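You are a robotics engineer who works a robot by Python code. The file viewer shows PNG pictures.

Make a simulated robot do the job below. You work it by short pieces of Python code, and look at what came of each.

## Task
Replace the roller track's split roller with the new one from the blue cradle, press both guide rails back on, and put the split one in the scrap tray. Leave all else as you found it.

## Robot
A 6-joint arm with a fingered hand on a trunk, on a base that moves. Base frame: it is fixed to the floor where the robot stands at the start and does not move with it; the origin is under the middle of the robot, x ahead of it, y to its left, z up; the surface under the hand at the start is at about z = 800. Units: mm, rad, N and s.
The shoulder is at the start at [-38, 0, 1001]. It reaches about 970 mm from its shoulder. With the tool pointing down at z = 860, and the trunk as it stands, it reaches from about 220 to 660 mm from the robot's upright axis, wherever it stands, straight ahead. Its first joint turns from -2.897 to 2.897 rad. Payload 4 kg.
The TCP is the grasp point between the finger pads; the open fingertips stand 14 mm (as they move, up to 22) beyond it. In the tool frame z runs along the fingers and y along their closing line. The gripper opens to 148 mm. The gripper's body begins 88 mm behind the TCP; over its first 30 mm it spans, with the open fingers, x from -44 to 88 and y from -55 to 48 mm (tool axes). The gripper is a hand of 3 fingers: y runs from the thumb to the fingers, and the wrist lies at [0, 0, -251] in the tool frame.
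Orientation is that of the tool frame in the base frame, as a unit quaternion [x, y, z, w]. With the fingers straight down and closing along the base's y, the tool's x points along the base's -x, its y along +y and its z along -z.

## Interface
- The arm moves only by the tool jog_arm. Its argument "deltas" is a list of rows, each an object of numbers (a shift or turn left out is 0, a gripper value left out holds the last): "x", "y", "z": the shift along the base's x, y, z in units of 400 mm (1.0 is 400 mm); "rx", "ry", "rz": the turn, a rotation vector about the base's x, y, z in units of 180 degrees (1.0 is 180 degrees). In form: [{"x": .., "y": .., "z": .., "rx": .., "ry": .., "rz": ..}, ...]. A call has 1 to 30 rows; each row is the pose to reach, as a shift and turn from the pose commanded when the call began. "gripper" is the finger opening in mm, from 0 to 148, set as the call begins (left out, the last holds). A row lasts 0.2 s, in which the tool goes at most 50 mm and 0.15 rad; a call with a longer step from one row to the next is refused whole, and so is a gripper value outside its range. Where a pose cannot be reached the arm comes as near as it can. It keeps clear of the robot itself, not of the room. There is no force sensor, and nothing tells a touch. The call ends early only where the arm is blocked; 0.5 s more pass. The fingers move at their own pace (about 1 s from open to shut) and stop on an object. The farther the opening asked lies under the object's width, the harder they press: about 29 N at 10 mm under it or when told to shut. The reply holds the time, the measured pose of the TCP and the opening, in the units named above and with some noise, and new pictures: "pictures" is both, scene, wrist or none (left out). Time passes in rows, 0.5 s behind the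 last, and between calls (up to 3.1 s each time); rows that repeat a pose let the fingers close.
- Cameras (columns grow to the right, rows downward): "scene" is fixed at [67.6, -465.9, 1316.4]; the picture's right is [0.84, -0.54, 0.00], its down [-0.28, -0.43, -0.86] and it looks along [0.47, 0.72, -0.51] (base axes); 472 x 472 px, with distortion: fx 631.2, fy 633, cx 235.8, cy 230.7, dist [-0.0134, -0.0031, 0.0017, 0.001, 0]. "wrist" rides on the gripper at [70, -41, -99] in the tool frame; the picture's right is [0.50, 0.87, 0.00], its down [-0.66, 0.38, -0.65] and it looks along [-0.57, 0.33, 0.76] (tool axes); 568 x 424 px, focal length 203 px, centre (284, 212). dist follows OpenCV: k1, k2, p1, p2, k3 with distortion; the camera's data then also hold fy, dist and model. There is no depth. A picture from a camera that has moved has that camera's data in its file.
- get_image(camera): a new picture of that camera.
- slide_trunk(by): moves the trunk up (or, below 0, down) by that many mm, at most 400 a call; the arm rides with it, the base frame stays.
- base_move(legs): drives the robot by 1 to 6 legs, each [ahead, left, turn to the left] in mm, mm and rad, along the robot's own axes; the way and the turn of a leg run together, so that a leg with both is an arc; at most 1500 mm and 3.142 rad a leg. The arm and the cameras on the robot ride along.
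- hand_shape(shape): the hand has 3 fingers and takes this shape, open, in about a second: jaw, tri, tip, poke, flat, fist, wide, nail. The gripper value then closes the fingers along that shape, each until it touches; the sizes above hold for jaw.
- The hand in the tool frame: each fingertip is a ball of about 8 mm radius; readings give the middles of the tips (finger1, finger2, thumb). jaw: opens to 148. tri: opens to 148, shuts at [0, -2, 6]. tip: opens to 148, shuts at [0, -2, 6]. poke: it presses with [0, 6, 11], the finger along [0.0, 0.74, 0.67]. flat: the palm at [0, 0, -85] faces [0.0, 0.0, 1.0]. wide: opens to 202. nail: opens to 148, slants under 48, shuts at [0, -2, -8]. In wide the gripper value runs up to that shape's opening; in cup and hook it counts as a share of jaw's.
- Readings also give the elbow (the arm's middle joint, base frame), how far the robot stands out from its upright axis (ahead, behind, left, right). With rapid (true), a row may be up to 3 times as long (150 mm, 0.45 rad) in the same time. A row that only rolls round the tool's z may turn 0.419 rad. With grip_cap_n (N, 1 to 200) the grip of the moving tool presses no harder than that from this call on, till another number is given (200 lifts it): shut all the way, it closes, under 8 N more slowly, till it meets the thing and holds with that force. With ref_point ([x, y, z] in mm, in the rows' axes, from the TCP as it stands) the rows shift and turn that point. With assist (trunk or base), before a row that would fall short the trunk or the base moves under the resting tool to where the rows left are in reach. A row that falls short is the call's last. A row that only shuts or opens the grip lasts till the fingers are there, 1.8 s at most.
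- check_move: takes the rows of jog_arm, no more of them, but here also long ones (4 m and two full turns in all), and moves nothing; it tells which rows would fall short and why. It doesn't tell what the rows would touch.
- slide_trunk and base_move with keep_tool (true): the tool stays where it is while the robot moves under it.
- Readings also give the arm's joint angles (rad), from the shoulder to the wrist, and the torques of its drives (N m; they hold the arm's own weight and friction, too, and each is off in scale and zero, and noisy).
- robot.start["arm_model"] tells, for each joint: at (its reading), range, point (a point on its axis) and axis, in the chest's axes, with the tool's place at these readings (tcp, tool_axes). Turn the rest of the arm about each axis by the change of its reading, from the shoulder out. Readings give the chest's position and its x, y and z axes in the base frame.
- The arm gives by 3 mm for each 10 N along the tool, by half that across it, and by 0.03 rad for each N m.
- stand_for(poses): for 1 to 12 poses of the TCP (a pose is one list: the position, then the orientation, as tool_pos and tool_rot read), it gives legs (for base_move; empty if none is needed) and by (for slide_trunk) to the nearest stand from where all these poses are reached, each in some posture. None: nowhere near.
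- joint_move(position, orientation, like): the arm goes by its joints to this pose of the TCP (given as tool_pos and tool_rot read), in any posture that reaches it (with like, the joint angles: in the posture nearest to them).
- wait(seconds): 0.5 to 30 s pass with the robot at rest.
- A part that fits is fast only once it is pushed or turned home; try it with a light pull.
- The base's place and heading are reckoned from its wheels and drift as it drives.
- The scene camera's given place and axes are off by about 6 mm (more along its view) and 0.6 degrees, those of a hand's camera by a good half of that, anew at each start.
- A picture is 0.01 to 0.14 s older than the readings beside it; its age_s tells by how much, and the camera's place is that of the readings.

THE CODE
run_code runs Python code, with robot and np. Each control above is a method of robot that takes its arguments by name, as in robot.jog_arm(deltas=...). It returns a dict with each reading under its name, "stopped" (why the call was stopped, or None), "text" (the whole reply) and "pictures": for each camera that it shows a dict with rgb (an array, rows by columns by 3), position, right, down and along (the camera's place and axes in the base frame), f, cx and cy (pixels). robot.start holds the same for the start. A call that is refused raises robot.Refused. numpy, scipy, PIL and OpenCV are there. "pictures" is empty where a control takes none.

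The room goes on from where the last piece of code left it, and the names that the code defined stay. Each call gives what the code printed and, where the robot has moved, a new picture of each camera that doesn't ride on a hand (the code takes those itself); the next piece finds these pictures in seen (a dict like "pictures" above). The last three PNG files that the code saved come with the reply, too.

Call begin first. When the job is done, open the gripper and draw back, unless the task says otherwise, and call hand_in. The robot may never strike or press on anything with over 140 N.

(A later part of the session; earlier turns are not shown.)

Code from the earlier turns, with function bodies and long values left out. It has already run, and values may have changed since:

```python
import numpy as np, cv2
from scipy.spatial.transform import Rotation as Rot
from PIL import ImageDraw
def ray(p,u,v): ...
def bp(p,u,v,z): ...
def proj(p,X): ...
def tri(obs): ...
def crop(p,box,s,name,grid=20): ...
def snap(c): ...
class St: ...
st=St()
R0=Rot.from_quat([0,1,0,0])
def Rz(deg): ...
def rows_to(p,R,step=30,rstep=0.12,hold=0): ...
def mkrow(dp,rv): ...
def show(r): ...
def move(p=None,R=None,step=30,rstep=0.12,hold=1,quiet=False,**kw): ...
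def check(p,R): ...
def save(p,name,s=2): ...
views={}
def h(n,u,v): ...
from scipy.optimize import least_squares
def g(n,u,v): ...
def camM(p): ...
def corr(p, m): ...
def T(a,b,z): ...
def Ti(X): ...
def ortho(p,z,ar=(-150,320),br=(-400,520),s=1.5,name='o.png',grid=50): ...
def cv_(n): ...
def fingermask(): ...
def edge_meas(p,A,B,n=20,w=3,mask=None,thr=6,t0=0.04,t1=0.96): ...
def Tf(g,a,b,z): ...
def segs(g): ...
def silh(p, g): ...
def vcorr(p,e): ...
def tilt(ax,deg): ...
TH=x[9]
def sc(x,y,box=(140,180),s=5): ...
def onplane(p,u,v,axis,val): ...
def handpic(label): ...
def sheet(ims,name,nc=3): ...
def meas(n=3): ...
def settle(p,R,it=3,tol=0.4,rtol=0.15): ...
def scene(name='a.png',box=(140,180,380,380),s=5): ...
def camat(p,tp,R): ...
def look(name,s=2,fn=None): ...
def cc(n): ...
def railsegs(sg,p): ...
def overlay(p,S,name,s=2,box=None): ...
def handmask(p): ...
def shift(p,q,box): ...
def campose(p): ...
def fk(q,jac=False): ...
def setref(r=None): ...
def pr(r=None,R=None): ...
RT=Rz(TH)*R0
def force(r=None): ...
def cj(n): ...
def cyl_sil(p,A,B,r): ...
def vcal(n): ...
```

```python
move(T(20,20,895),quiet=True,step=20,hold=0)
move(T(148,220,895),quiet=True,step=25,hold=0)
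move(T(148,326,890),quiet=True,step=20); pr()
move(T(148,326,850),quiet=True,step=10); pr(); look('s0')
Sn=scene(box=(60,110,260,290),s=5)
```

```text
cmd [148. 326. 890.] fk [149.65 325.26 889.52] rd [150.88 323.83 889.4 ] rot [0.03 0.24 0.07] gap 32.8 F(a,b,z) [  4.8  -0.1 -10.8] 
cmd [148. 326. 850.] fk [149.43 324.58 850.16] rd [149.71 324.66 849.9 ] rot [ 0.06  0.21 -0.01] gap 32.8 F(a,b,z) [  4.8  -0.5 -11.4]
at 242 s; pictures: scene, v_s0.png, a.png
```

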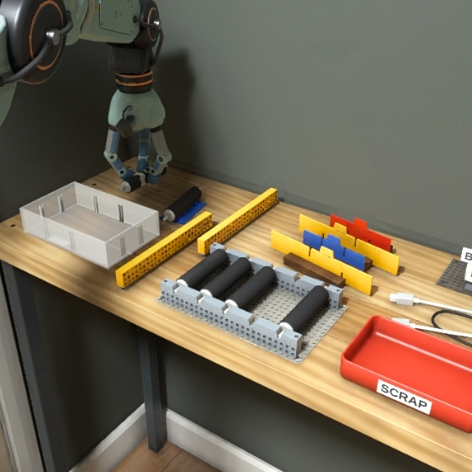

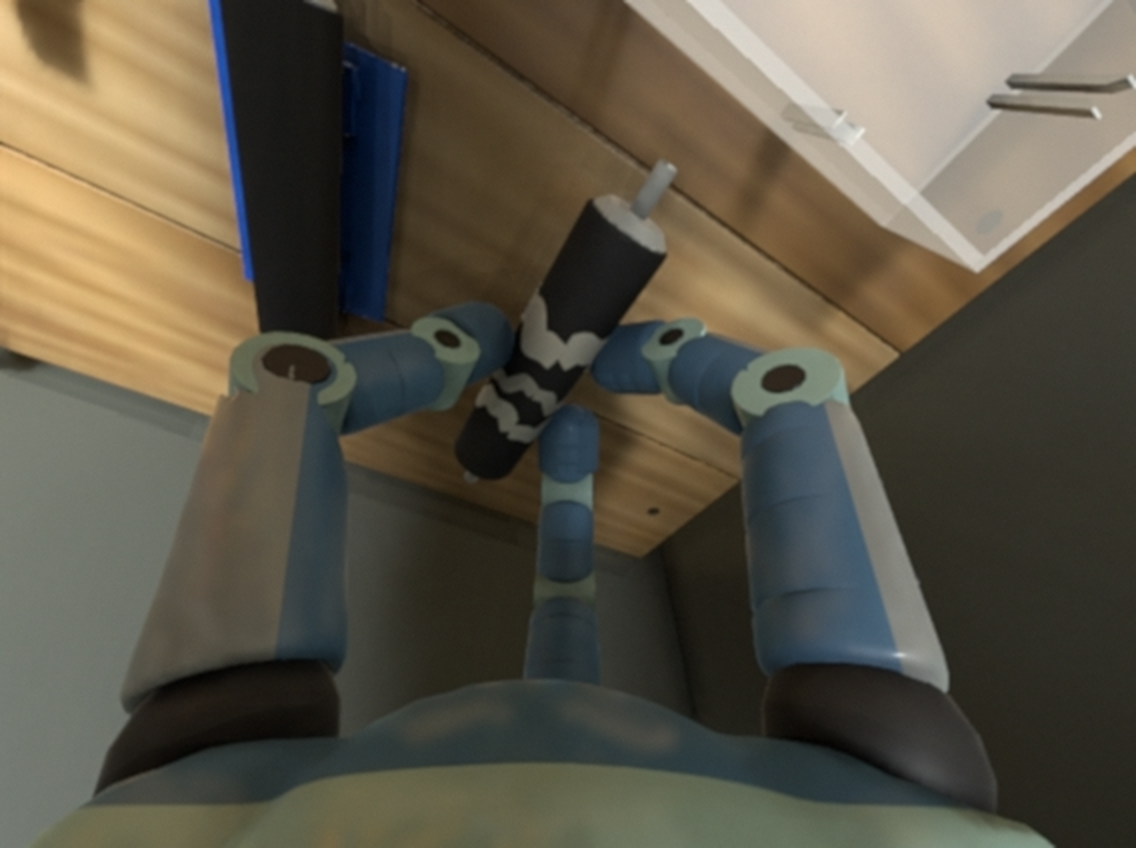

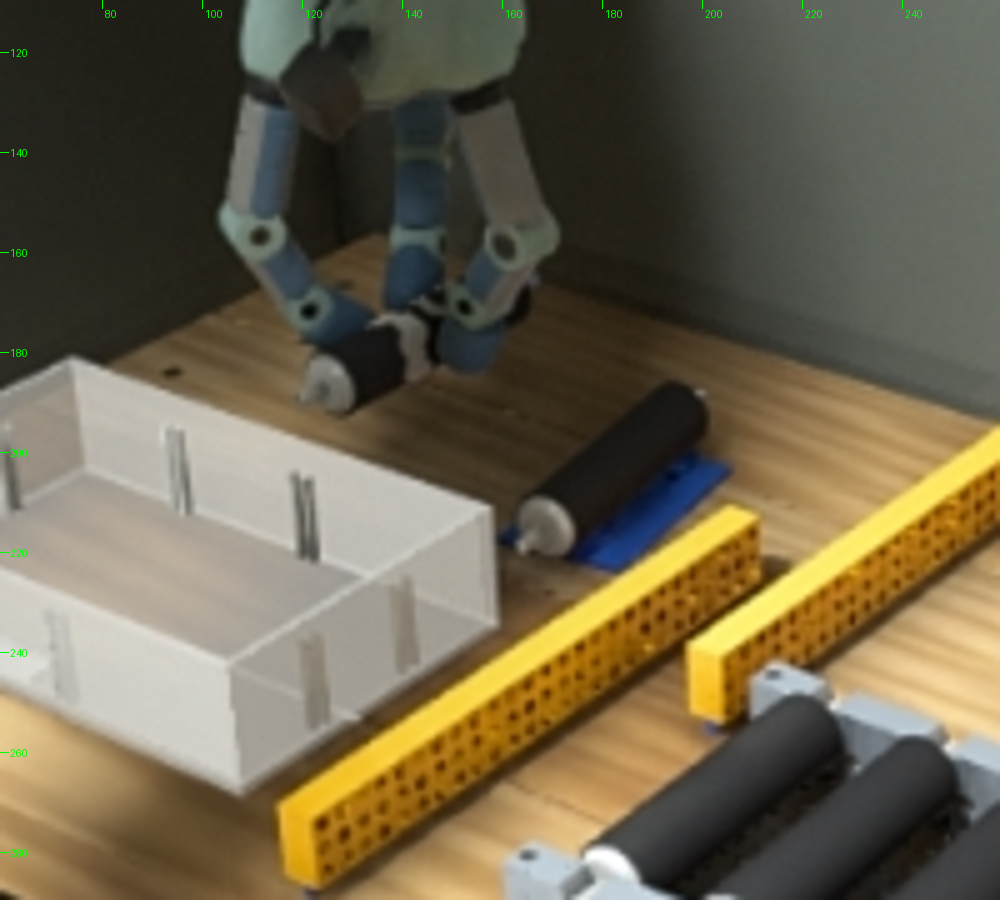

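```python
move(T(148,326,827),quiet=True,step=6); setref(); pr()
for z in np.arange(824,814,-1.5):
    move(T(148,326,z),quiet=True); pr()
    if force()[2]>1.8: break
look('s1')
if force()[2]>1.8:
    for gp in (35,39,43):
        move(gripper=gp,hold=4,quiet=True); pr(); print('   ',st.last['fingertips'])
    robot.wait(seconds=2); look('s2'); robot.wait(seconds=4); look('s3')
    print([shift(views[a],views[b],(285,80,340,150)) for a,b in(('s1','s2'),('s2','s3'))])
```

```text
cmd [148. 326. 827.] fk [148.81 324.51 824.22] rd [149.07 325.47 825.3 ] rot [0.   0.25 0.03] gap 32.8 F(a,b,z) [ 0.  0. -0.] 
cmd [148. 326. 824.] fk [150.16 325.13 823.2 ] rd [149.83 324.17 823.4 ] rot [0.08 0.17 0.01] gap 32.8 F(a,b,z) [-0.1 -0.2 -0.2] 
cmd [148.  326.  822.5] fk [151.26 325.66 822.18] rd [151.11 325.15 821.4 ] rot [ 0.11  0.12 -0.  ] gap 32.8 F(a,b,z) [-0.9 -0.6  0.7] 
cmd [148. 326. 821.] fk [149.26 325.31 820.19] rd [149.14 324.35 820.9 ] rot [ 0.01  0.26 -0.05] gap 32.8 F(a,b,z) [-0.4 -0.1  0.1] 
cmd [148.  326.  819.5] fk [149.53 325.53 819.52] rd [150.45 326.41 819.5 ] rot [ 0.06  0.22 -0.04] gap 32.8 F(a,b,z) [-1.2 -0.6  2.6] 
cmd [148.  326.  819.5] fk [149.99 325.72 819.52] rd [150.41 326.31 819.1 ] rot [ 0.14  0.14 -0.04] gap 32.8 F(a,b,z) [-0.4 -0.4  0.8] 
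    [[23.8, 13.2, 6.5], [-22.2, 12.8, 6.1], [0.2, -26.1, 7.0]]
cmd [148.  326.  819.5] fk [149.99 325.72 819.52] rd [150.45 326.41 819.  ] rot [ 0.14  0.14 -0.04] gap 40.3 F(a,b,z) [-0.6 -0.4  0.7] 
    [[23.6, 14.3, 6.0], [-23.9, 14.4, 6.8], [-0.5, -28.7, 5.8]]
cmd [148.  326.  819.5] fk [149.99 325.72 819.52] rd [150.45 326.41 819.  ] rot [ 0.14  0.14 -0.04] gap 44.3 F(a,b,z) [-0.2 -0.3  0.7] 
    [[26.6, 15.2, 6.6], [-26.7, 15.0, 6.0], [0.4, -30.5, 6.3]]
[array([1.17, 0.69], dtype=float32), array([-0.01,  0.01], dtype=float32)]
at 256 s; pictures: scene, v_s1.png, v_s2.png, v_s3.png
```

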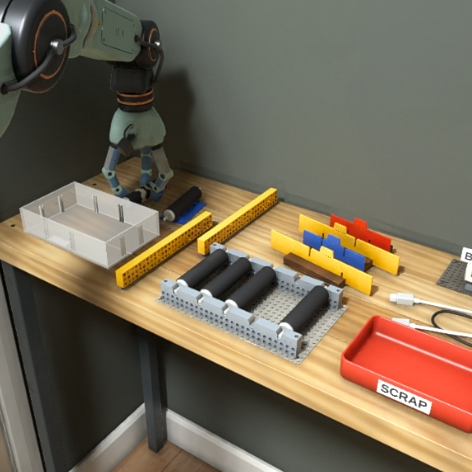

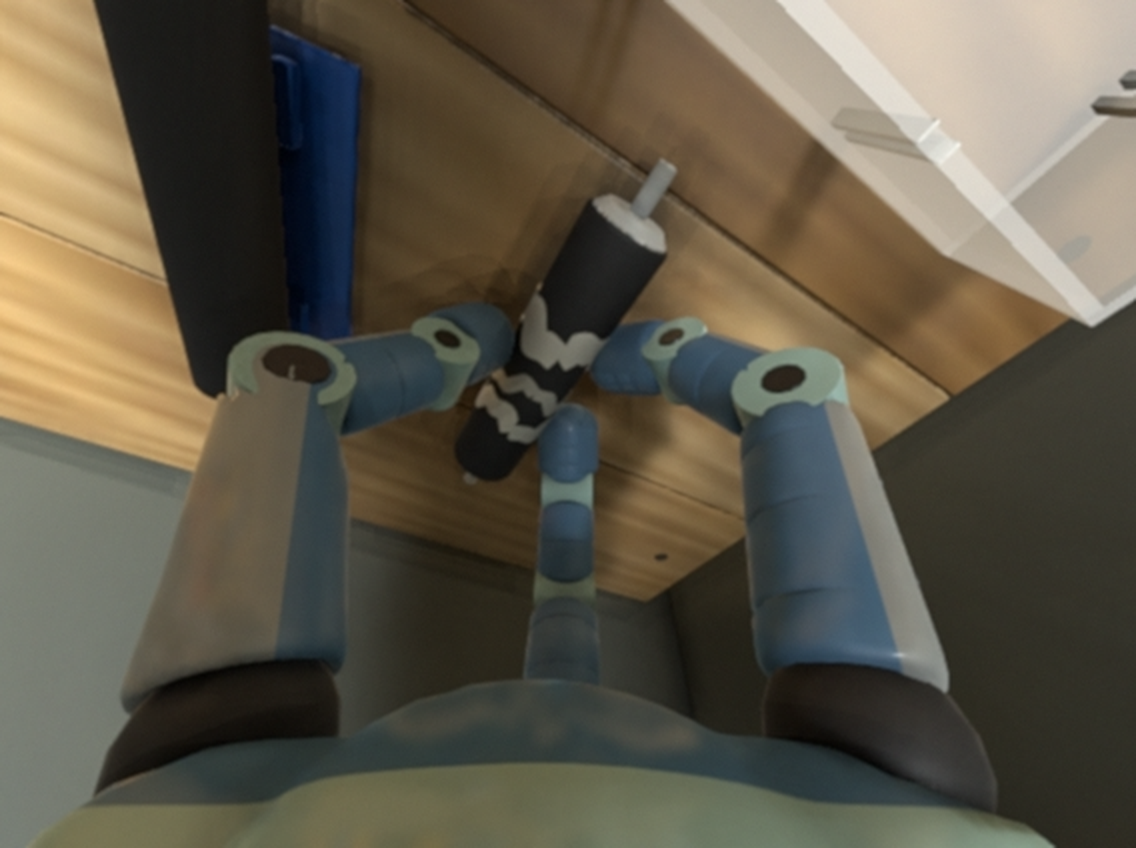

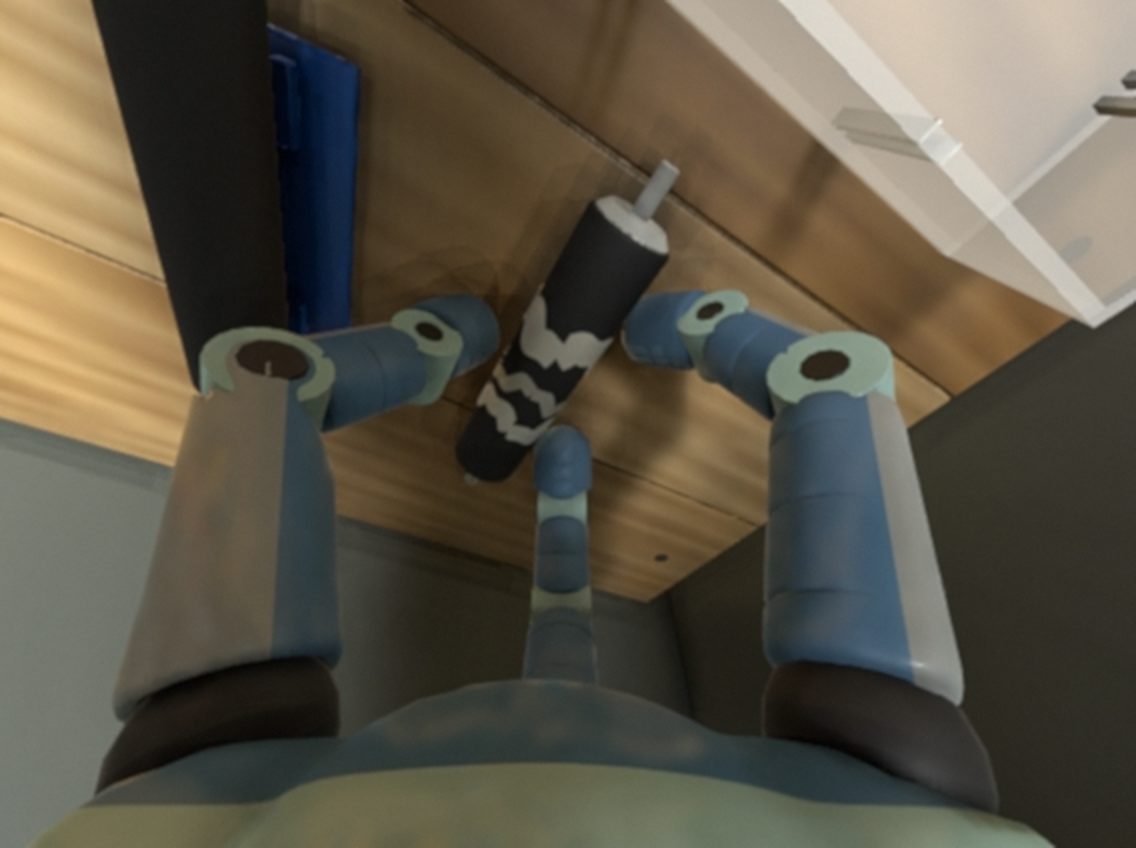

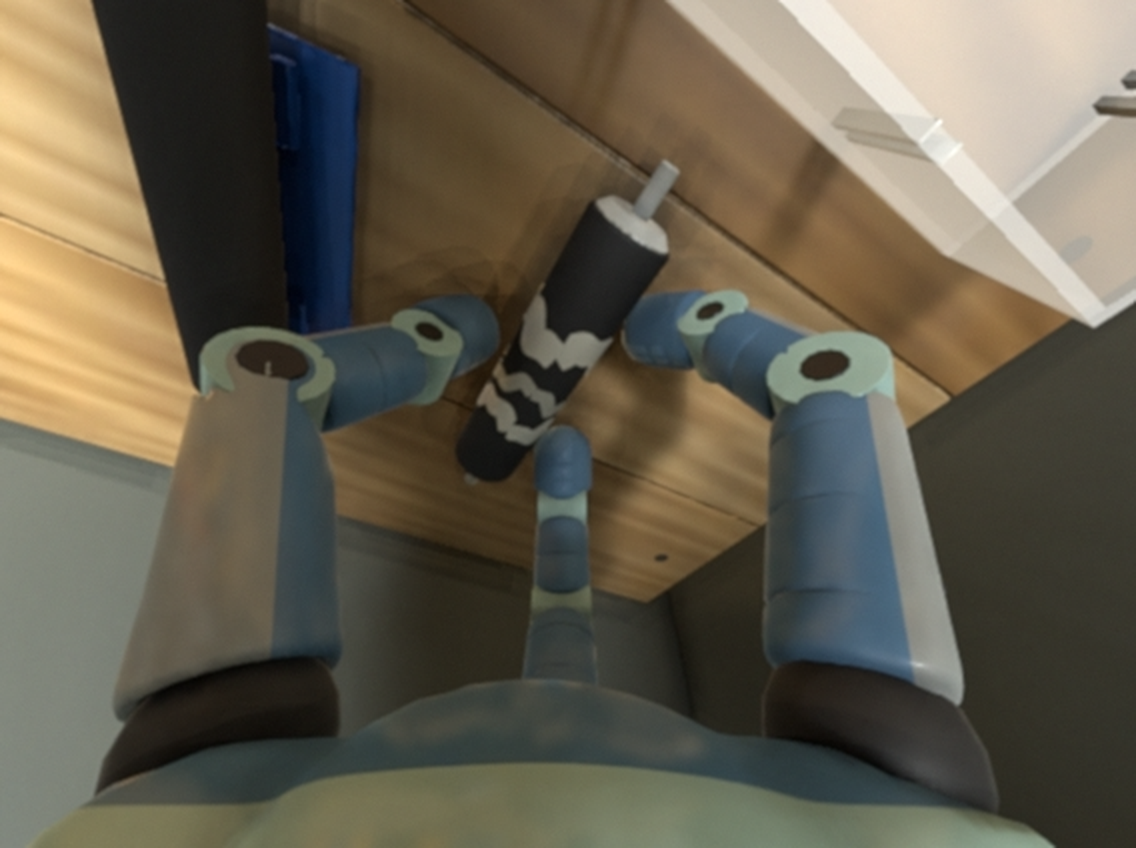

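```python
move(gripper=52,hold=3,quiet=True)
move(T(148,326,850),quiet=True,step=5)
move(T(150,245,875),Rz(TH+8.5)*R0,quiet=True,step=20,hold=2); pr(); look('k0')
def nr_ends(y,h=48):
    d=np.array([np.cos(np.radians(y[3])),np.sin(np.radians(y[3]))])
    return T(y[0]-h*d[0],y[1]-h*d[1],y[2]),T(y[0]+h*d[0],y[1]+h*d[1],y[2])
pa=tri([(cj('c0'),*(np.array([730,46])-.5)/2),(cj('q0'),*(np.array([241,325])-.5)/2),(cj('q2'),*(np.array([168,379])-.5)/2)]); print(Ti(pa[0]),pa[1])
y=np.array([153,237,816,8.5,11.8])
for it in range(3):
    M=[]
    for n,(t0,t1) in dict(c0=(.1,.9),c1=(.1,.9),c2=(.1,.9),s0=(.15,.7),s2=(.2,.7),q0=(.1,.6),q2=(.1,.5),k0=(.05,.45)).items():
        p=cj(n)
        for j,(A,B) in enumerate(cyl_sil(p,*nr_ends(y),y[4])):
            e=edge_meas(p,A,B,n=14,w=5 if it==0 else 2,thr=6,t0=t0,t1=t1)
            if len(e)>4: M.append((p,n,j,np.array([a[0] for a in e]),np.array([a[1] for a in e]),np.array([a[2] for a in e])))
    def rs(y,split=False):
        out=[]
        for p,k,j,t,uv,nr in M:
            A,B=cyl_sil(p,*nr_ends(y),y[4])[j]; out.append(((proj(p,A+(B-A)*t[:,None])-uv)*nr).sum(1)/0.7)
        return out if split else np.r_[np.concatenate(out),y[0]-153]
    s=least_squares(rs,y,loss='soft_l1');y=s.x;print(y,len(M),np.median(np.abs(s.fun))*.7)
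print([(m[1],m[2],round(o.mean()*.7,1)) for m,o in zip(M,rs(y,True))]); ynew=y.copy()
for n,f in(('c2','a.png'),('k0','b.png')):
    p=cj(n); overlay(p,cyl_sil(p,*nr_ends(y),y[4])+[nr_ends(y,62)],f,s=4,box=(200,0,450,260))
```

```text
cmd [150. 245. 875.] fk [151.13 244.73 875.9 ] rd [150.84 243.71 877.5 ] rot [0.03 0.   0.01] gap 51.9 F(a,b,z) [-2.7 -0.8  3.5] 
[ 88.99 227.95 813.87] [array([-0.3,  0.1]), array([-0.4,  0.5]), array([ 0.1, -0.6])]
[153.21 235.81 815.87   8.96  12.05] 16 0.520252284065807
[153.   235.8  815.89   9.07  12.02] 16 0.5000928937414979
[153.   235.8  815.9    9.09  12.01] 16 0.5115312100980933
[('c0', 0, np.float64(1.1)), ('c0', 1, np.float64(0.5)), ('c1', 0, np.float64(1.4)), ('c1', 1, np.float64(1.1)), ('c2', 0, np.float64(0.5)), ('c2', 1, np.float64(0.9)), ('s0', 0, np.float64(-1.3)), ('s0', 1, np.float64(-1.7)), ('s2', 0, np.float64(0.1)), ('s2', 1, np.float64(-0.0)), ('q0', 0, np.float64(-0.4)), ('q0', 1, np.float64(-0.2)), ('q2', 0, np.float64(-0.1)), ('q2', 1, np.float64(0.1)), ('k0', 0, np.float64(-0.4)), ('k0', 1, np.float64(-0.2))]
at 261 s; pictures: scene, v_k0.png, a.png, b.png
```

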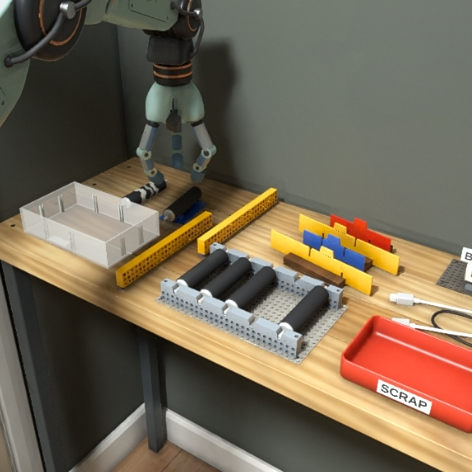

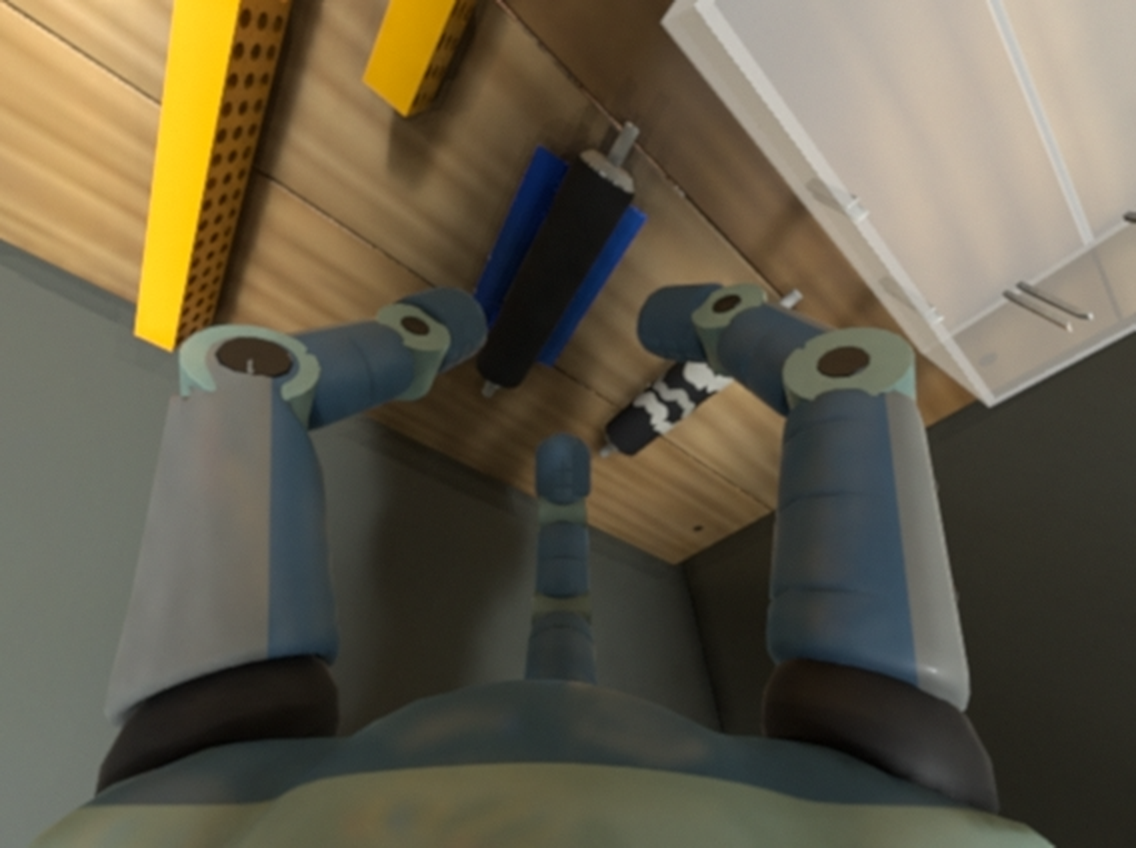

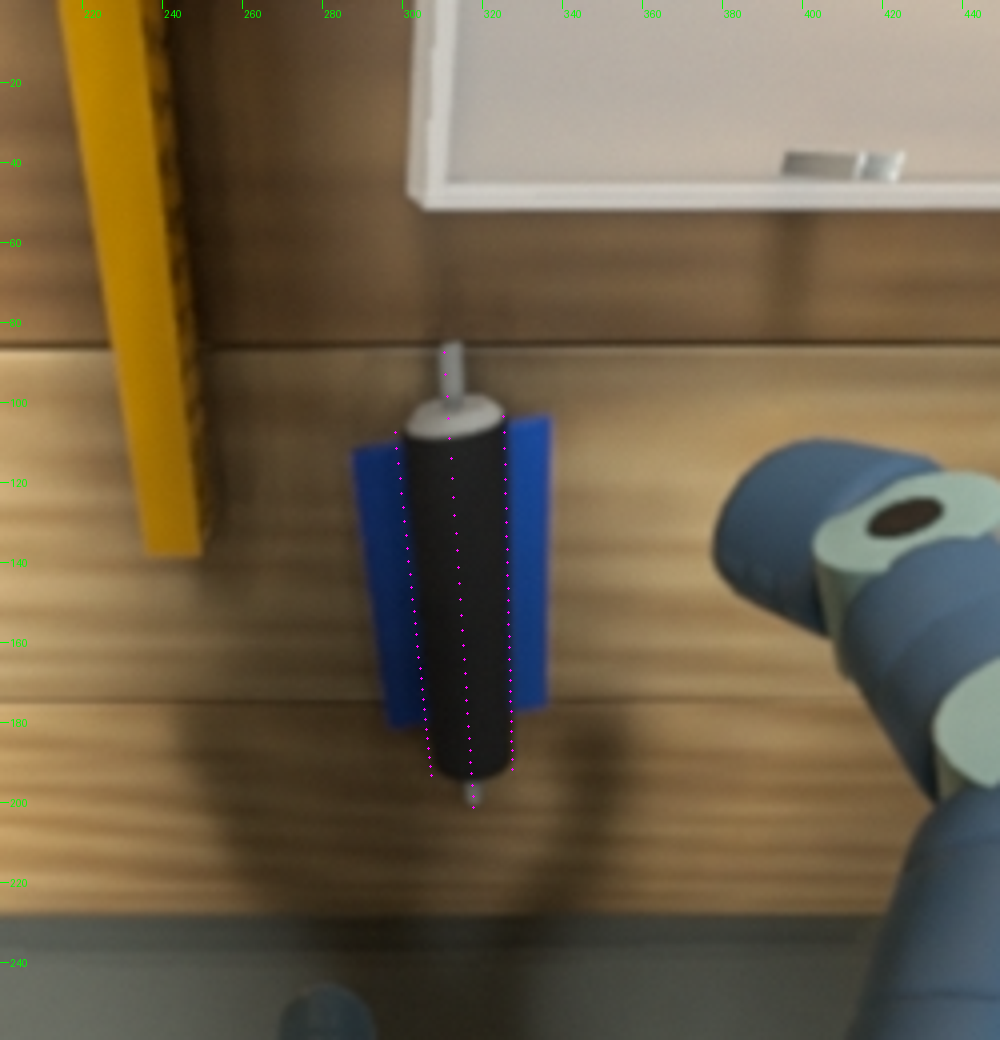

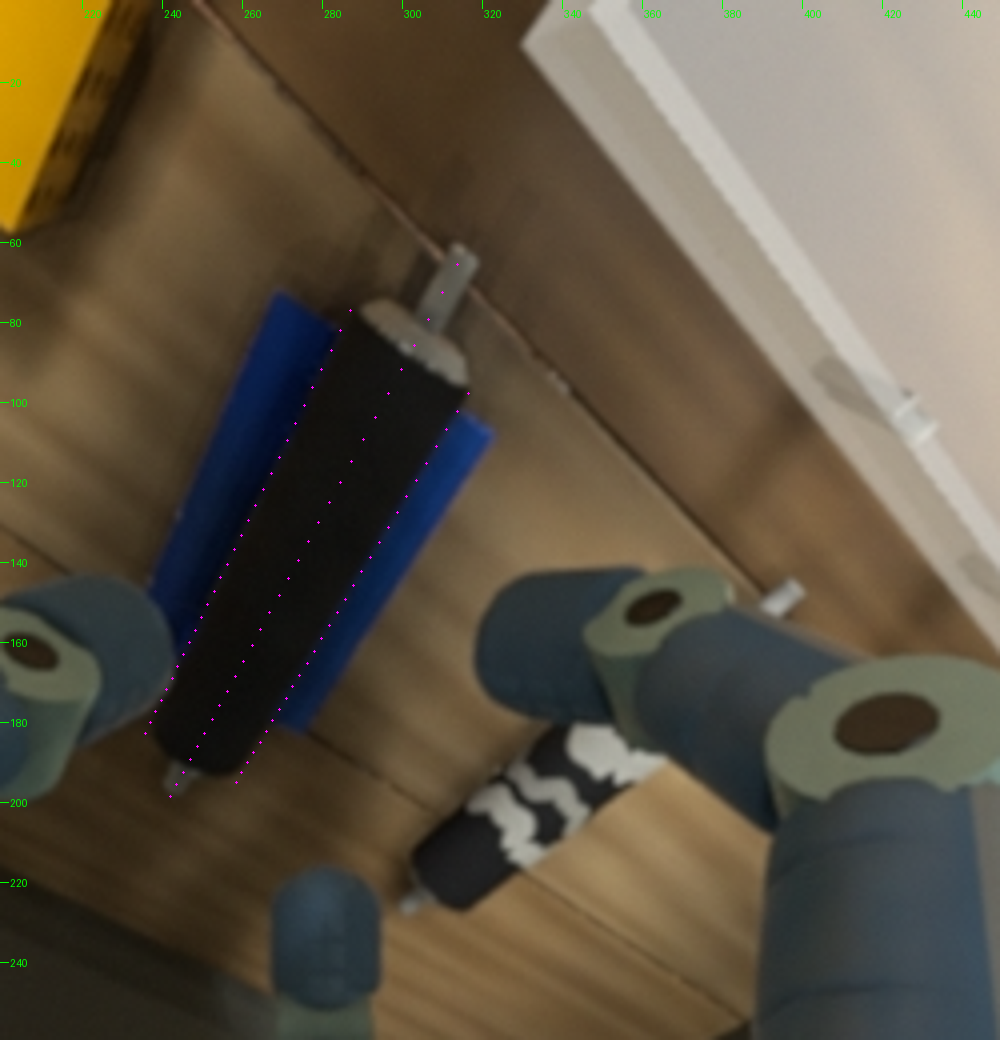

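```python
RN=Rz(TH+8.7)*R0
move(T(149.3,243.2,850),RN,quiet=True,step=10,gripper=46,hold=3); setref(); pr()
move(T(149.3,243.2,832),RN,quiet=True,step=5); pr()
move(T(149.3,243.2,824),RN,quiet=True,step=3); pr(); look('k1',fn='w.png')
def ct(n): return camat(views[n],np.zeros(3),Rot.identity())   # camera in the tool frame
def circ(c,ax,r,n=40):
    u=np.cross(ax,[0,0,1.]);u/=np.linalg.norm(u);v=np.cross(ax,u);t=np.linspace(0,2*np.pi,n);return c+r*(np.outer(np.cos(t),u)+np.outer(np.sin(t),v))
def draw_roller(n,y,name=None,box=(215,65,355,255),s=5):
    p=ct(n); ax=np.array([1,np.tan(np.radians(y[3])),np.tan(np.radians(y[4]))]);ax/=np.linalg.norm(ax);c=np.array(y[:3])
    X=[circ(c+48*ax,ax,11.8),circ(c-48*ax,ax,11.8),circ(c+63*ax,ax,2.6,12)]
    for A,B in cyl_sil(p,c+48*ax,c-48*ax,11.8): X.append(A+(B-A)*np.linspace(0,1,25)[:,None])
    im=crop(p,box,s,'/tmp/x.jpg'); d=ImageDraw.Draw(im)
    for u,v in (proj(p,np.vstack(X))-box[:2]+.5)*s: d.ellipse([u-1,v-1,u+1,v+1],fill=(255,0,255))
    if name: im.save(name)
    return im
yr=[0,-7.2,7.5,0,0]
sheet([draw_roller('r3',yr),draw_roller('k1',yr)],'a.png',2)
```

```text
cmd [149.3 243.2 850. ] fk [150.31 242.84 851.57] rd [149.62 243.9  851.7 ] rot [ 0.1  -0.13 -0.28] gap 45.2 F(a,b,z) [ 0.  0. -0.] 
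cmd [149.3 243.2 832. ] fk [150.95 243.58 830.8 ] rd [151.13 244.13 831.1 ] rot [ 0.01  0.02 -0.24] gap 45.2 F(a,b,z) [ 0.9  0.5 -1.3] 
cmd [149.3 243.2 824. ] fk [150.54 244.39 824.92] rd [150.43 243.24 824.8 ] rot [ 0.08 -0.   -0.16] gap 45.2 F(a,b,z) [ 0.8  0.5 -1. ]
at 265 s; pictures: scene, w.png, a.png
```

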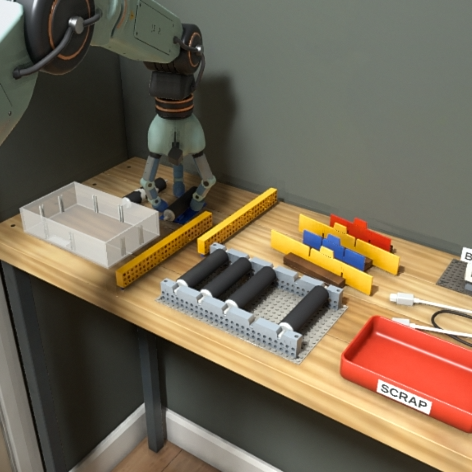

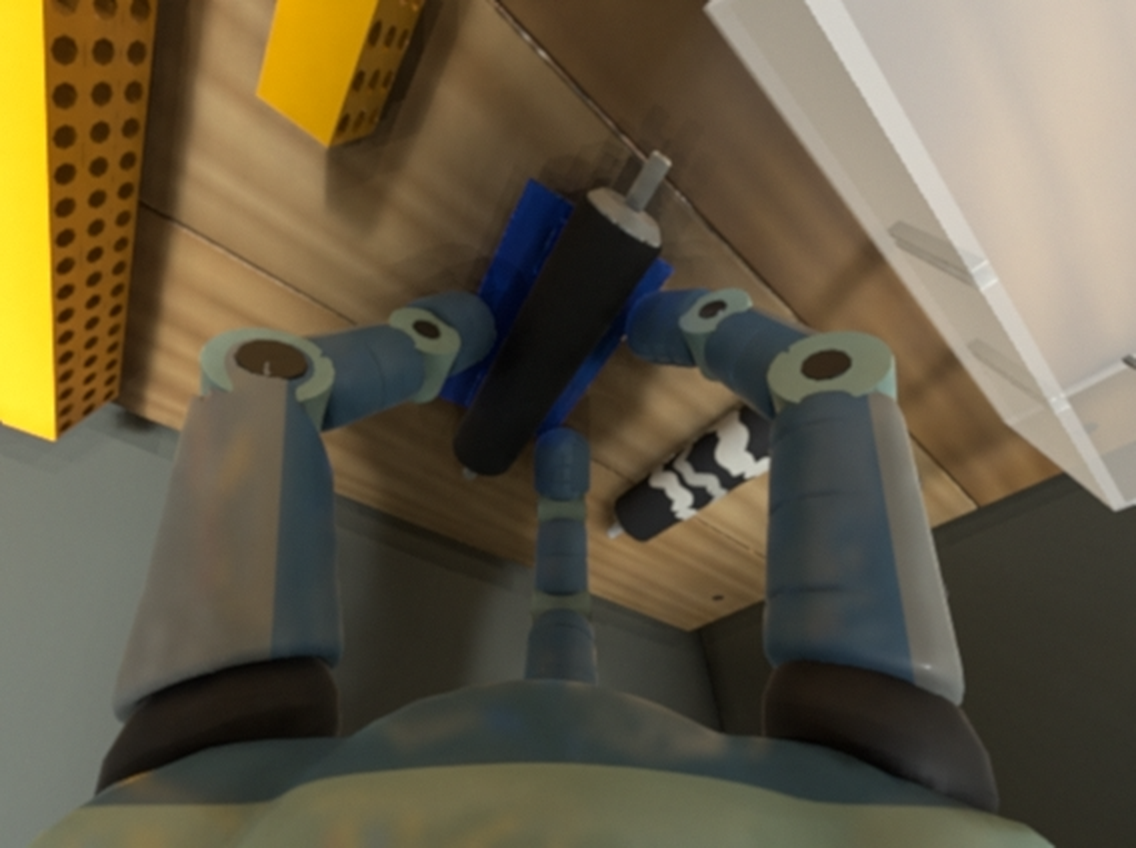

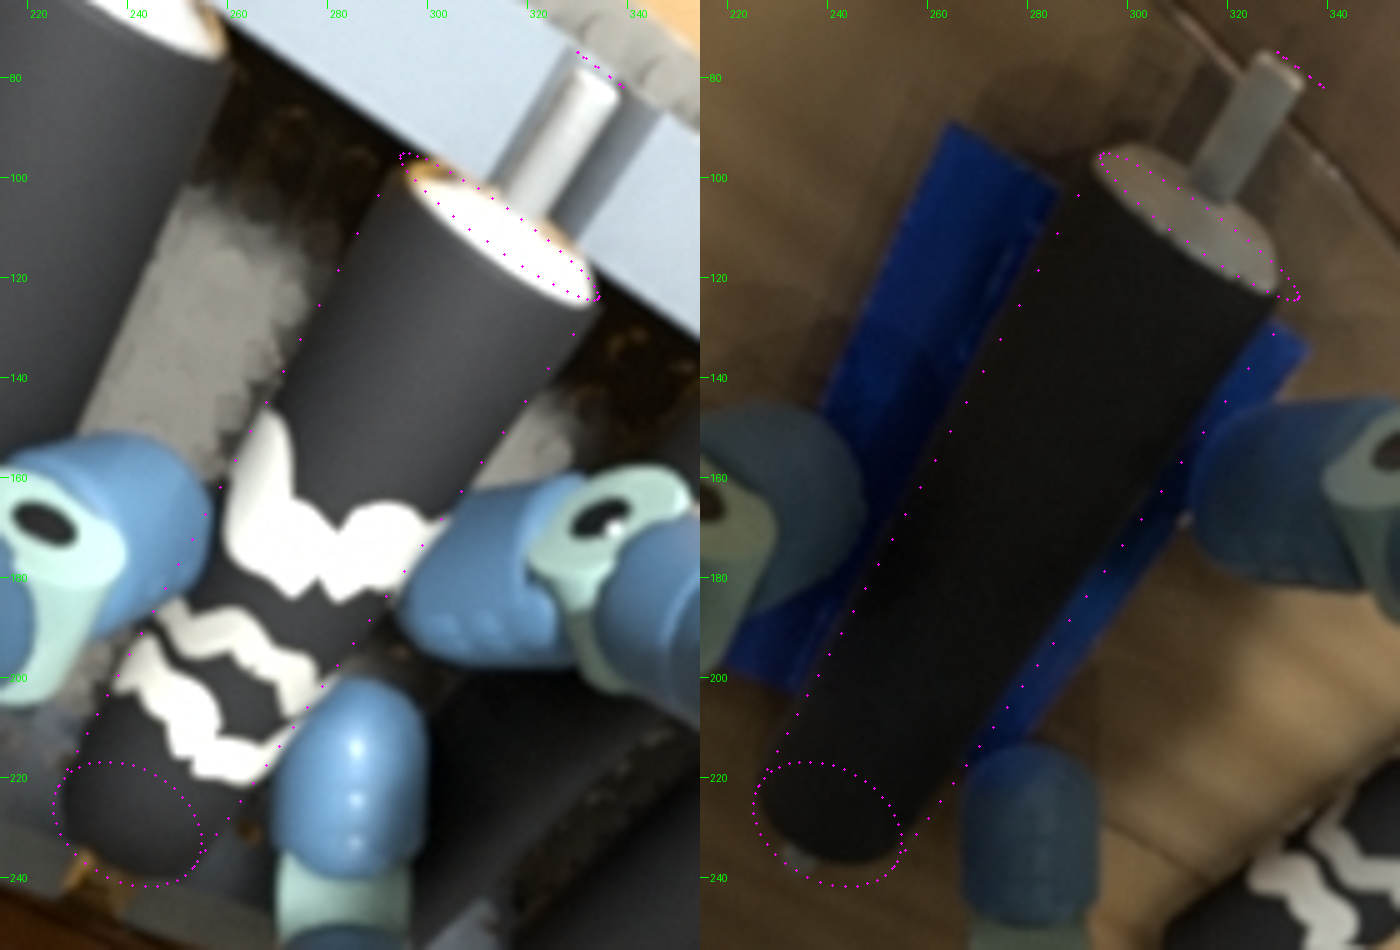

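```python
move(T(149.0,242.2,823.3),RN,quiet=True); pr(); look('k2',fn='w.png'); setref()
move(gripper=38,hold=4,quiet=True); pr()
move(gripper=31,hold=5,quiet=True); pr(); print(st.last['fingertips'])
for z in (826,831,840): move(T(149.0,242.2,z),quiet=True,step=2); pr()
look('k3',fn='w.png'); print(st.last['fingertips'])
sheet([draw_roller('r5',yr),draw_roller('k3',yr)],'a.png',2)
Sn=scene('b.png',box=(100,130,260,290),s=5)
```

```text
cmd [149.  242.2 823.3] fk [150.54 244.39 824.92] rd [150.37 243.37 825.  ] rot [ 0.08 -0.   -0.16] gap 45.2 F(a,b,z) [ 0.1  0.2 -0.2] 
cmd [149.  242.2 823.3] fk [150.65 244.6  823.62] rd [149.99 243.75 823.2 ] rot [ 0.09 -0.   -0.14] gap 37.0 F(a,b,z) [-0.   0.4  0.9] 
cmd [149.  242.2 823.3] fk [151.02 244.52 824.92] rd [149.89 243.25 823.8 ] rot [ 0.15 -0.09 -0.16] gap 31.7 F(a,b,z) [ 0.3 -0.4  1.6] 
[[15.5, 11.2, 3.8], [-16.9, 12.1, 4.5], [-0.5, -24.4, 6.5]]
cmd [149.  242.2 826. ] fk [150.32 244.21 826.22] rd [149.37 243.57 824.1 ] rot [ 0.15 -0.09 -0.16] gap 31.5 F(a,b,z) [-0.5 -0.2  1.3] 
cmd [149.  242.2 831. ] fk [150.38 242.33 829.33] rd [150.93 242.37 829.4 ] rot [ 0.04 -0.02 -0.14] gap 31.7 F(a,b,z) [-0.4 -0.4  0. ] 
cmd [149.  242.2 840. ] fk [150.93 243.01 840.  ] rd [150.77 242.   839.4 ] rot [ 0.09 -0.14 -0.23] gap 31.8 F(a,b,z) [-0.1 -0.   0.2] 
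[[18.3, 12.0, 6.0], [-18.8, 11.7, 5.0], [-0.5, -24.4, 6.5]]
at 274 s; pictures: scene, w.png, a.png, b.png
```

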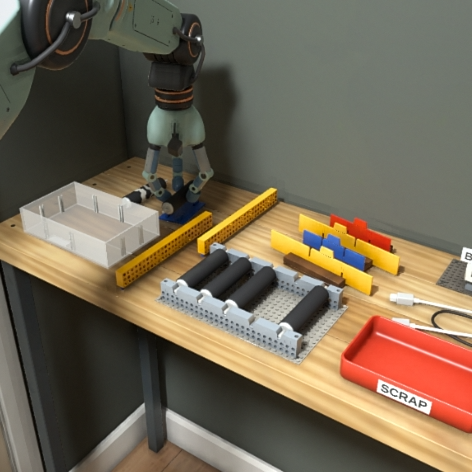

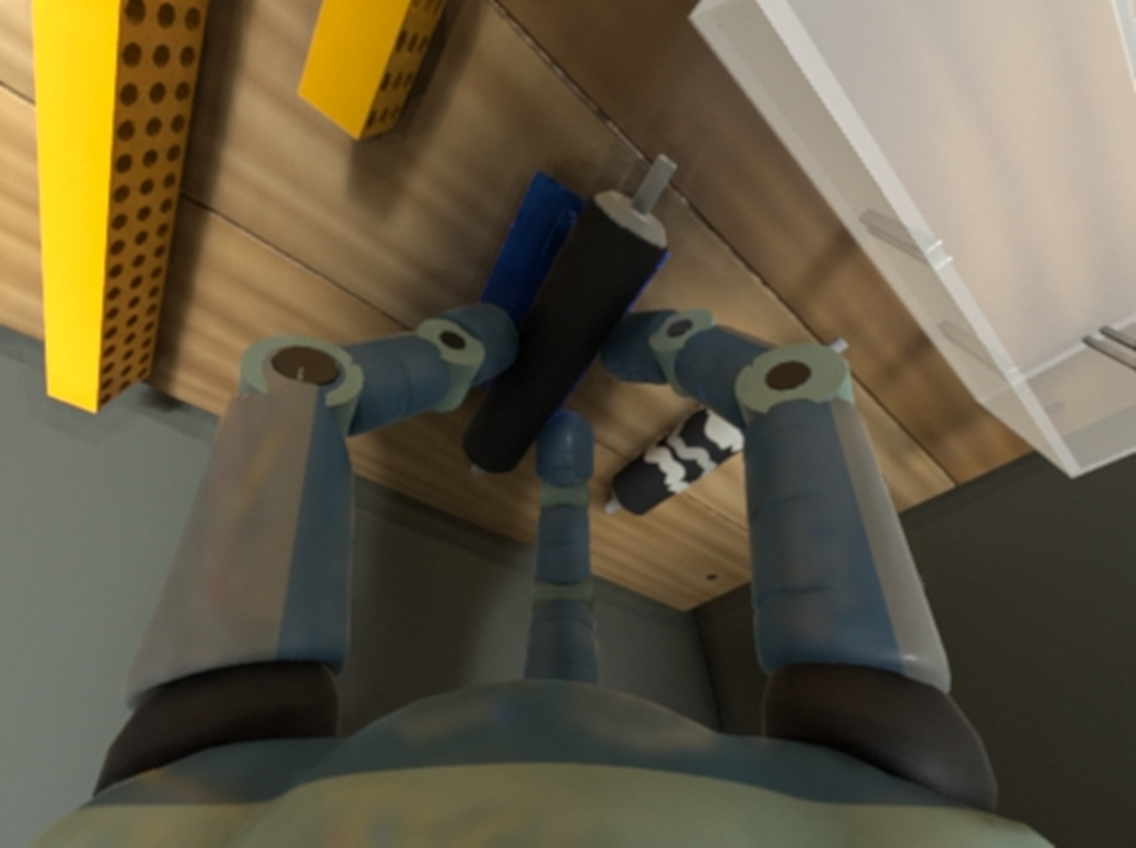

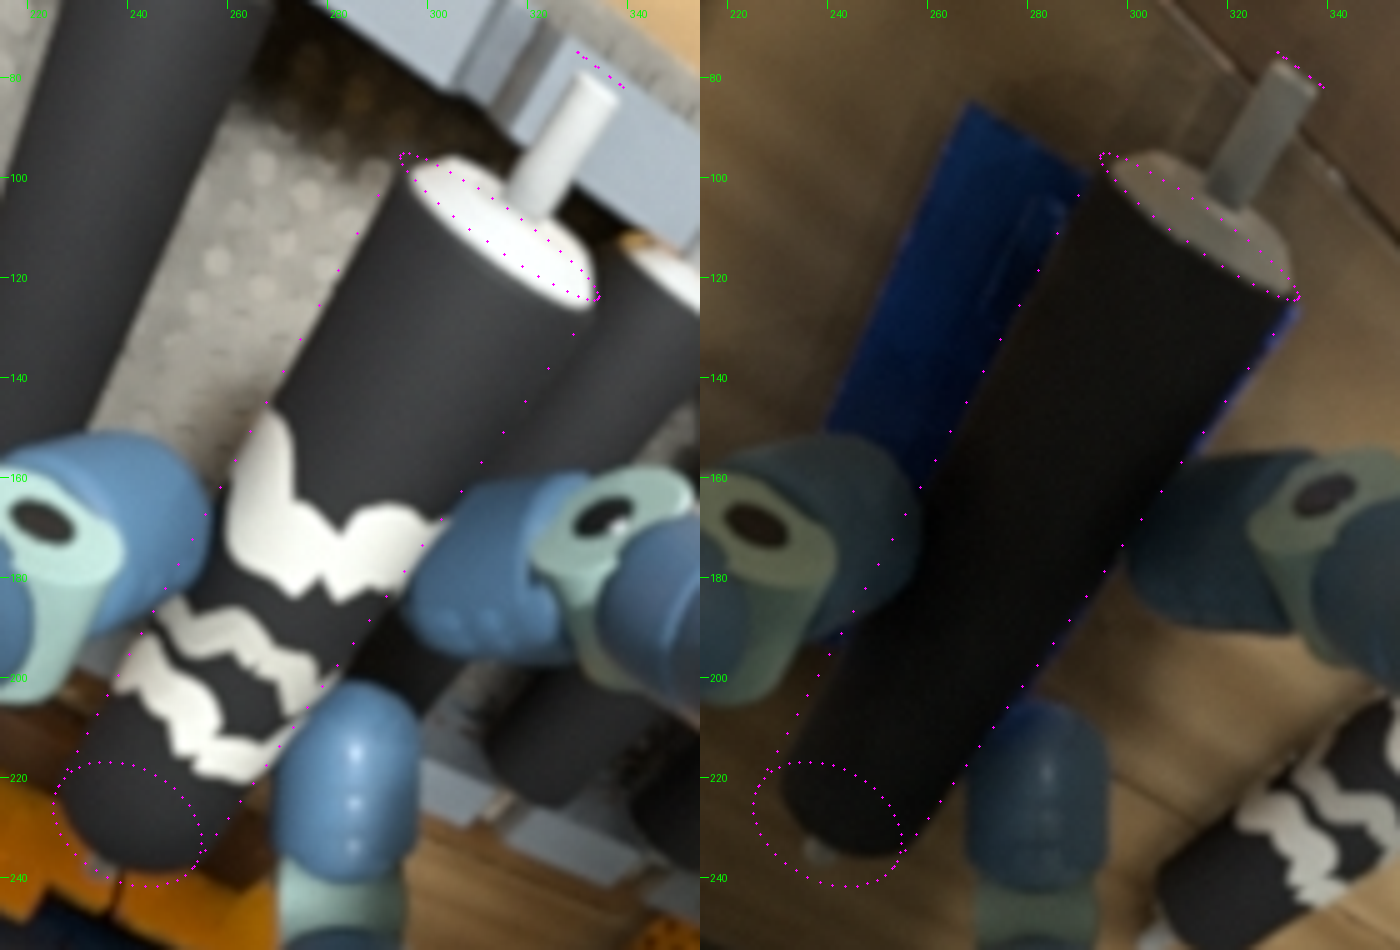

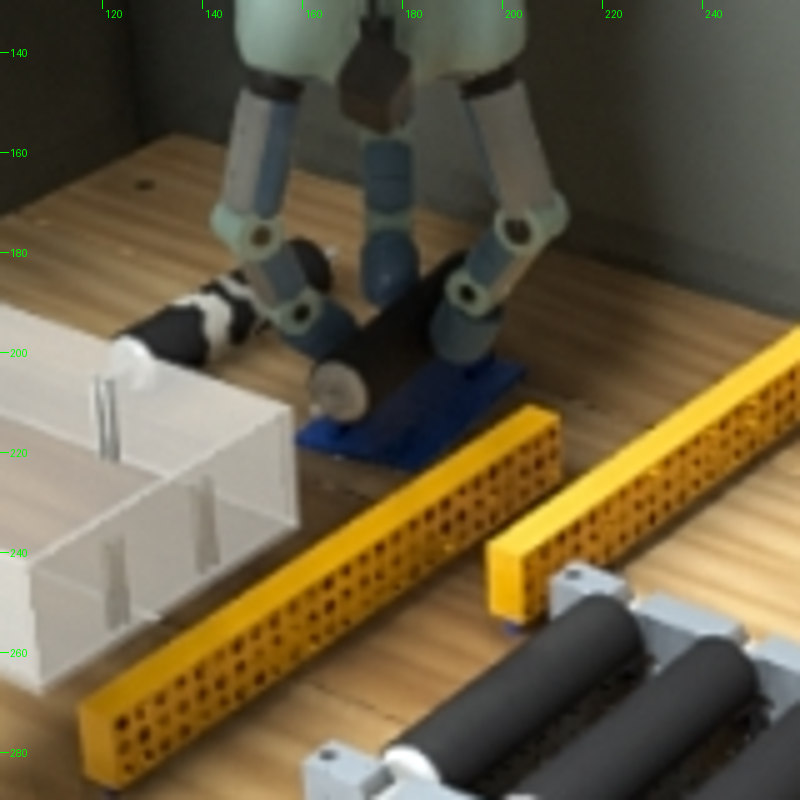

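```python
robot.wait(seconds=4); look('k4',fn='w.png'); print(st.last['fingertips'],st.last['finger_gap'])
print(shift(views['k3'],views['k4'],(290,70,345,130)),shift(views['k3'],views['k4'],(222,205,262,245)))
sheet([draw_roller('r5',[0,-7.0,7.5,0,0]),draw_roller('k4',[0.3,-6.2,10.5,0,0])],'a.png',2)
```

```text
[[18.3, 11.8, 5.4], [-20.2, 11.8, 6.3], [-0.5, -24.4, 6.5]] 31.2
[-0.53 -0.44] [-0.61 -0.26]
at 278 s; pictures: scene, w.png, a.png
```

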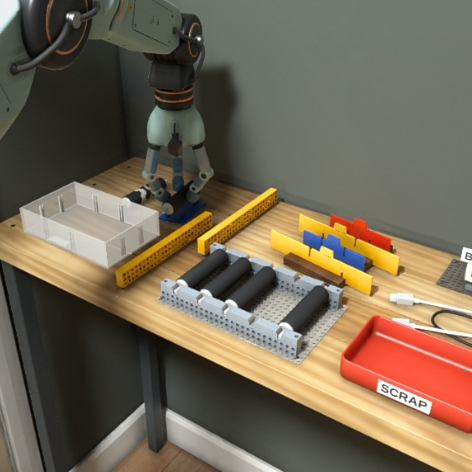

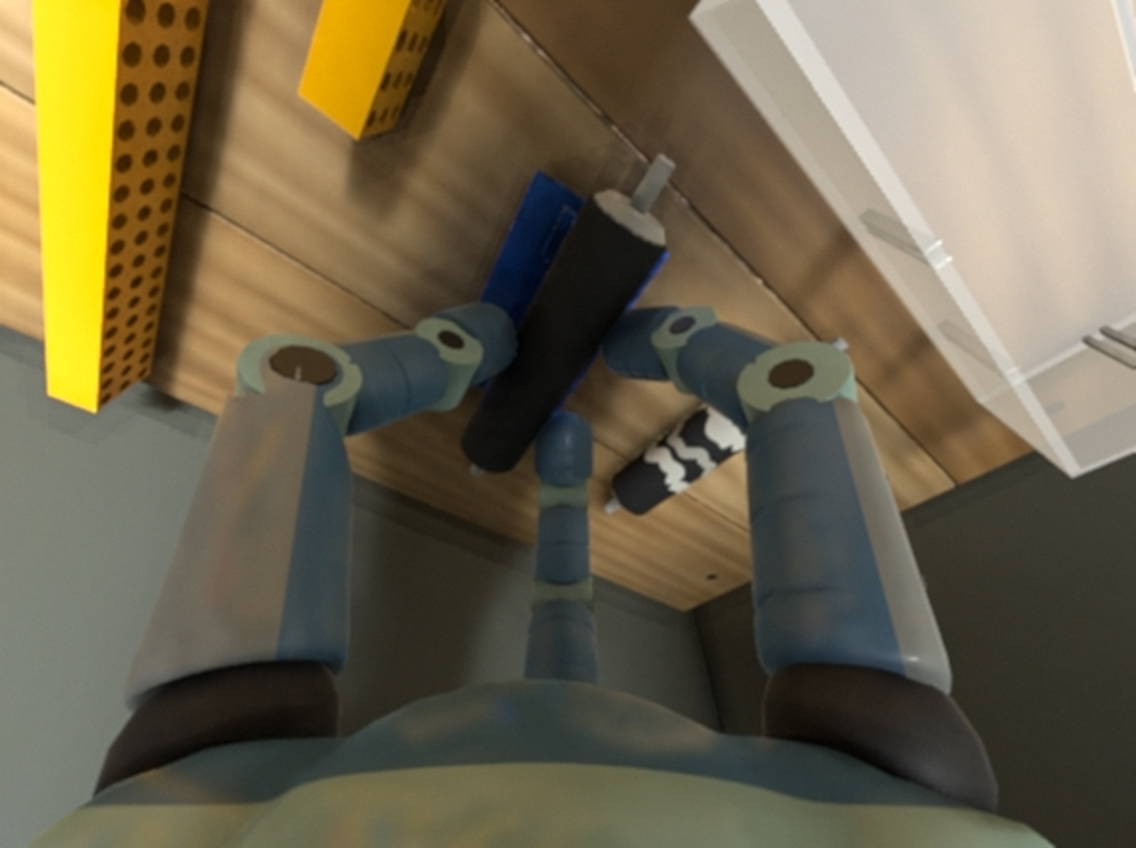

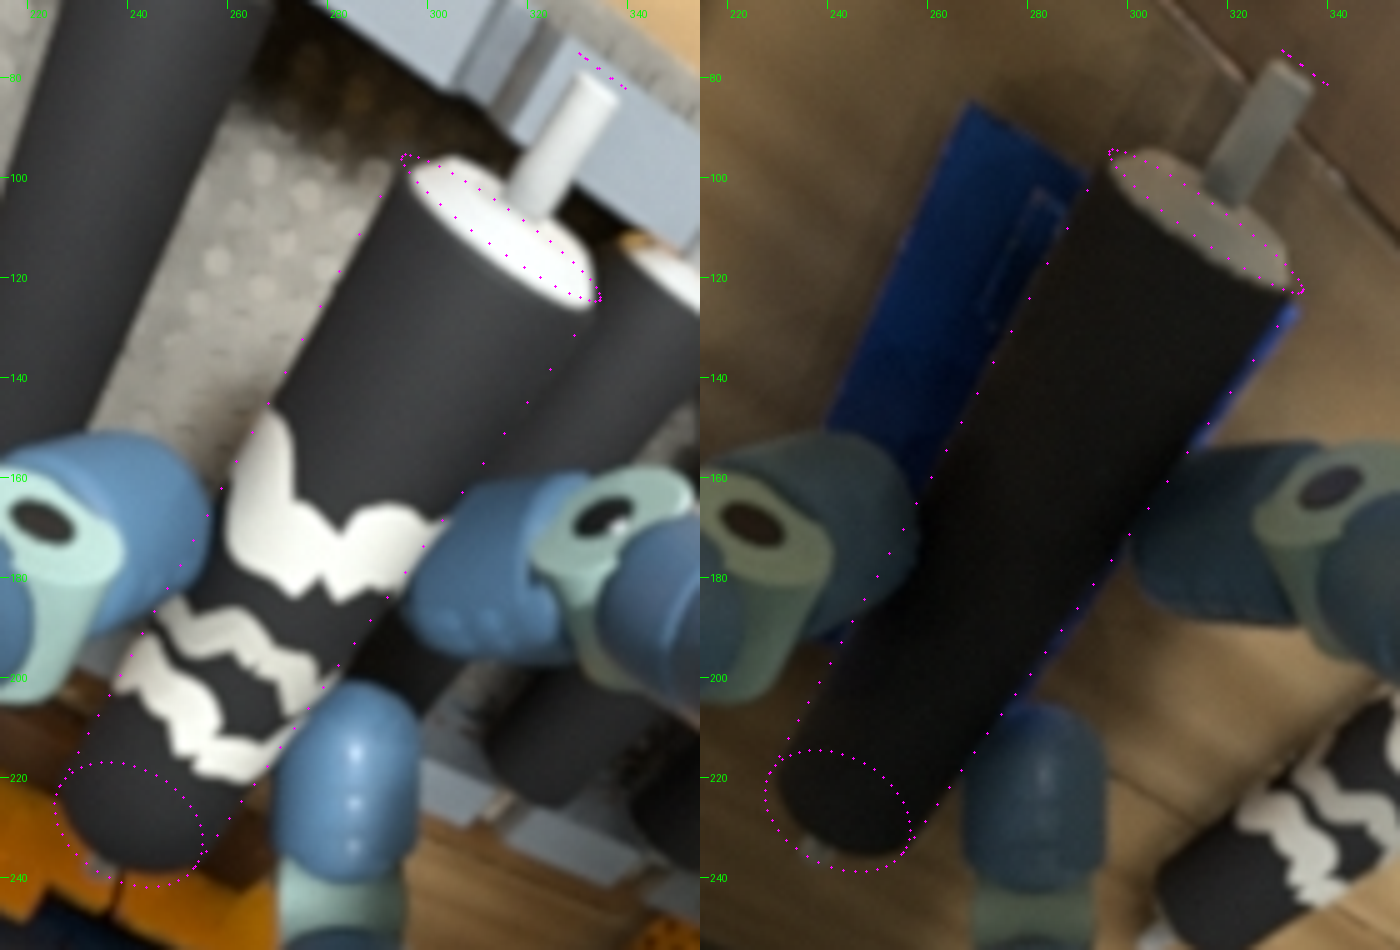

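```python
move(T(149.0,242.2,831),quiet=True,step=4); setref(); pr()
for z in np.arange(829,820,-1.5):
    move(T(149,242.2,z),quiet=True); pr()
    if force()[2]>1.8: break
move(gripper=38,hold=3,quiet=True); move(gripper=46,hold=3,quiet=True); pr()
move(T(149,242.2,826),quiet=True); move(T(149,242.2,821),quiet=True,step=2.5); pr(); look('k5',fn='w.png')
sheet([draw_roller('r3',[0,-7.2,7.5,0,0]),draw_roller('k5',[0,-7.2,5.5,0,0])],'a.png',2)
```

```text
cmd [149.  242.2 831. ] fk [149.53 243.42 829.81] rd [150.28 243.41 830.9 ] rot [-0.05  0.12 -0.21] gap 31.2 F(a,b,z) [ 0.  0. -0.] 
cmd [149.  242.2 829. ] fk [149.67 242.37 828.02] rd [150.1  242.72 827.4 ] rot [ 0.02  0.04 -0.23] gap 31.2 F(a,b,z) [-1.2 -0.8  1. ] 
cmd [149.  242.2 827.5] fk [149.79 242.58 826.72] rd [148.25 242.96 826.4 ] rot [ 0.02  0.04 -0.22] gap 31.3 F(a,b,z) [-0.4 -0.2  0.7] 
cmd [149.  242.2 826. ] fk [149.55 242.63 826.07] rd [148.21 242.87 825.9 ] rot [ 0.03  0.04 -0.21] gap 31.3 F(a,b,z) [-1.7 -0.7  3.4] 
cmd [149.  242.2 826. ] fk [149.84 242.8  825.42] rd [150.43 243.24 825.  ] rot [ 0.07 -0.   -0.2 ] gap 46.1 F(a,b,z) [-0.7 -0.2  0.9] 
cmd [149.  242.2 821. ] fk [150.82 242.37 820.39] rd [150.15 242.59 820.1 ] rot [ 0.14 -0.08 -0.32] gap 46.1 F(a,b,z) [ 0.2  0.1 -0.3]
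at 285 s; pictures: scene, w.png, a.png
```

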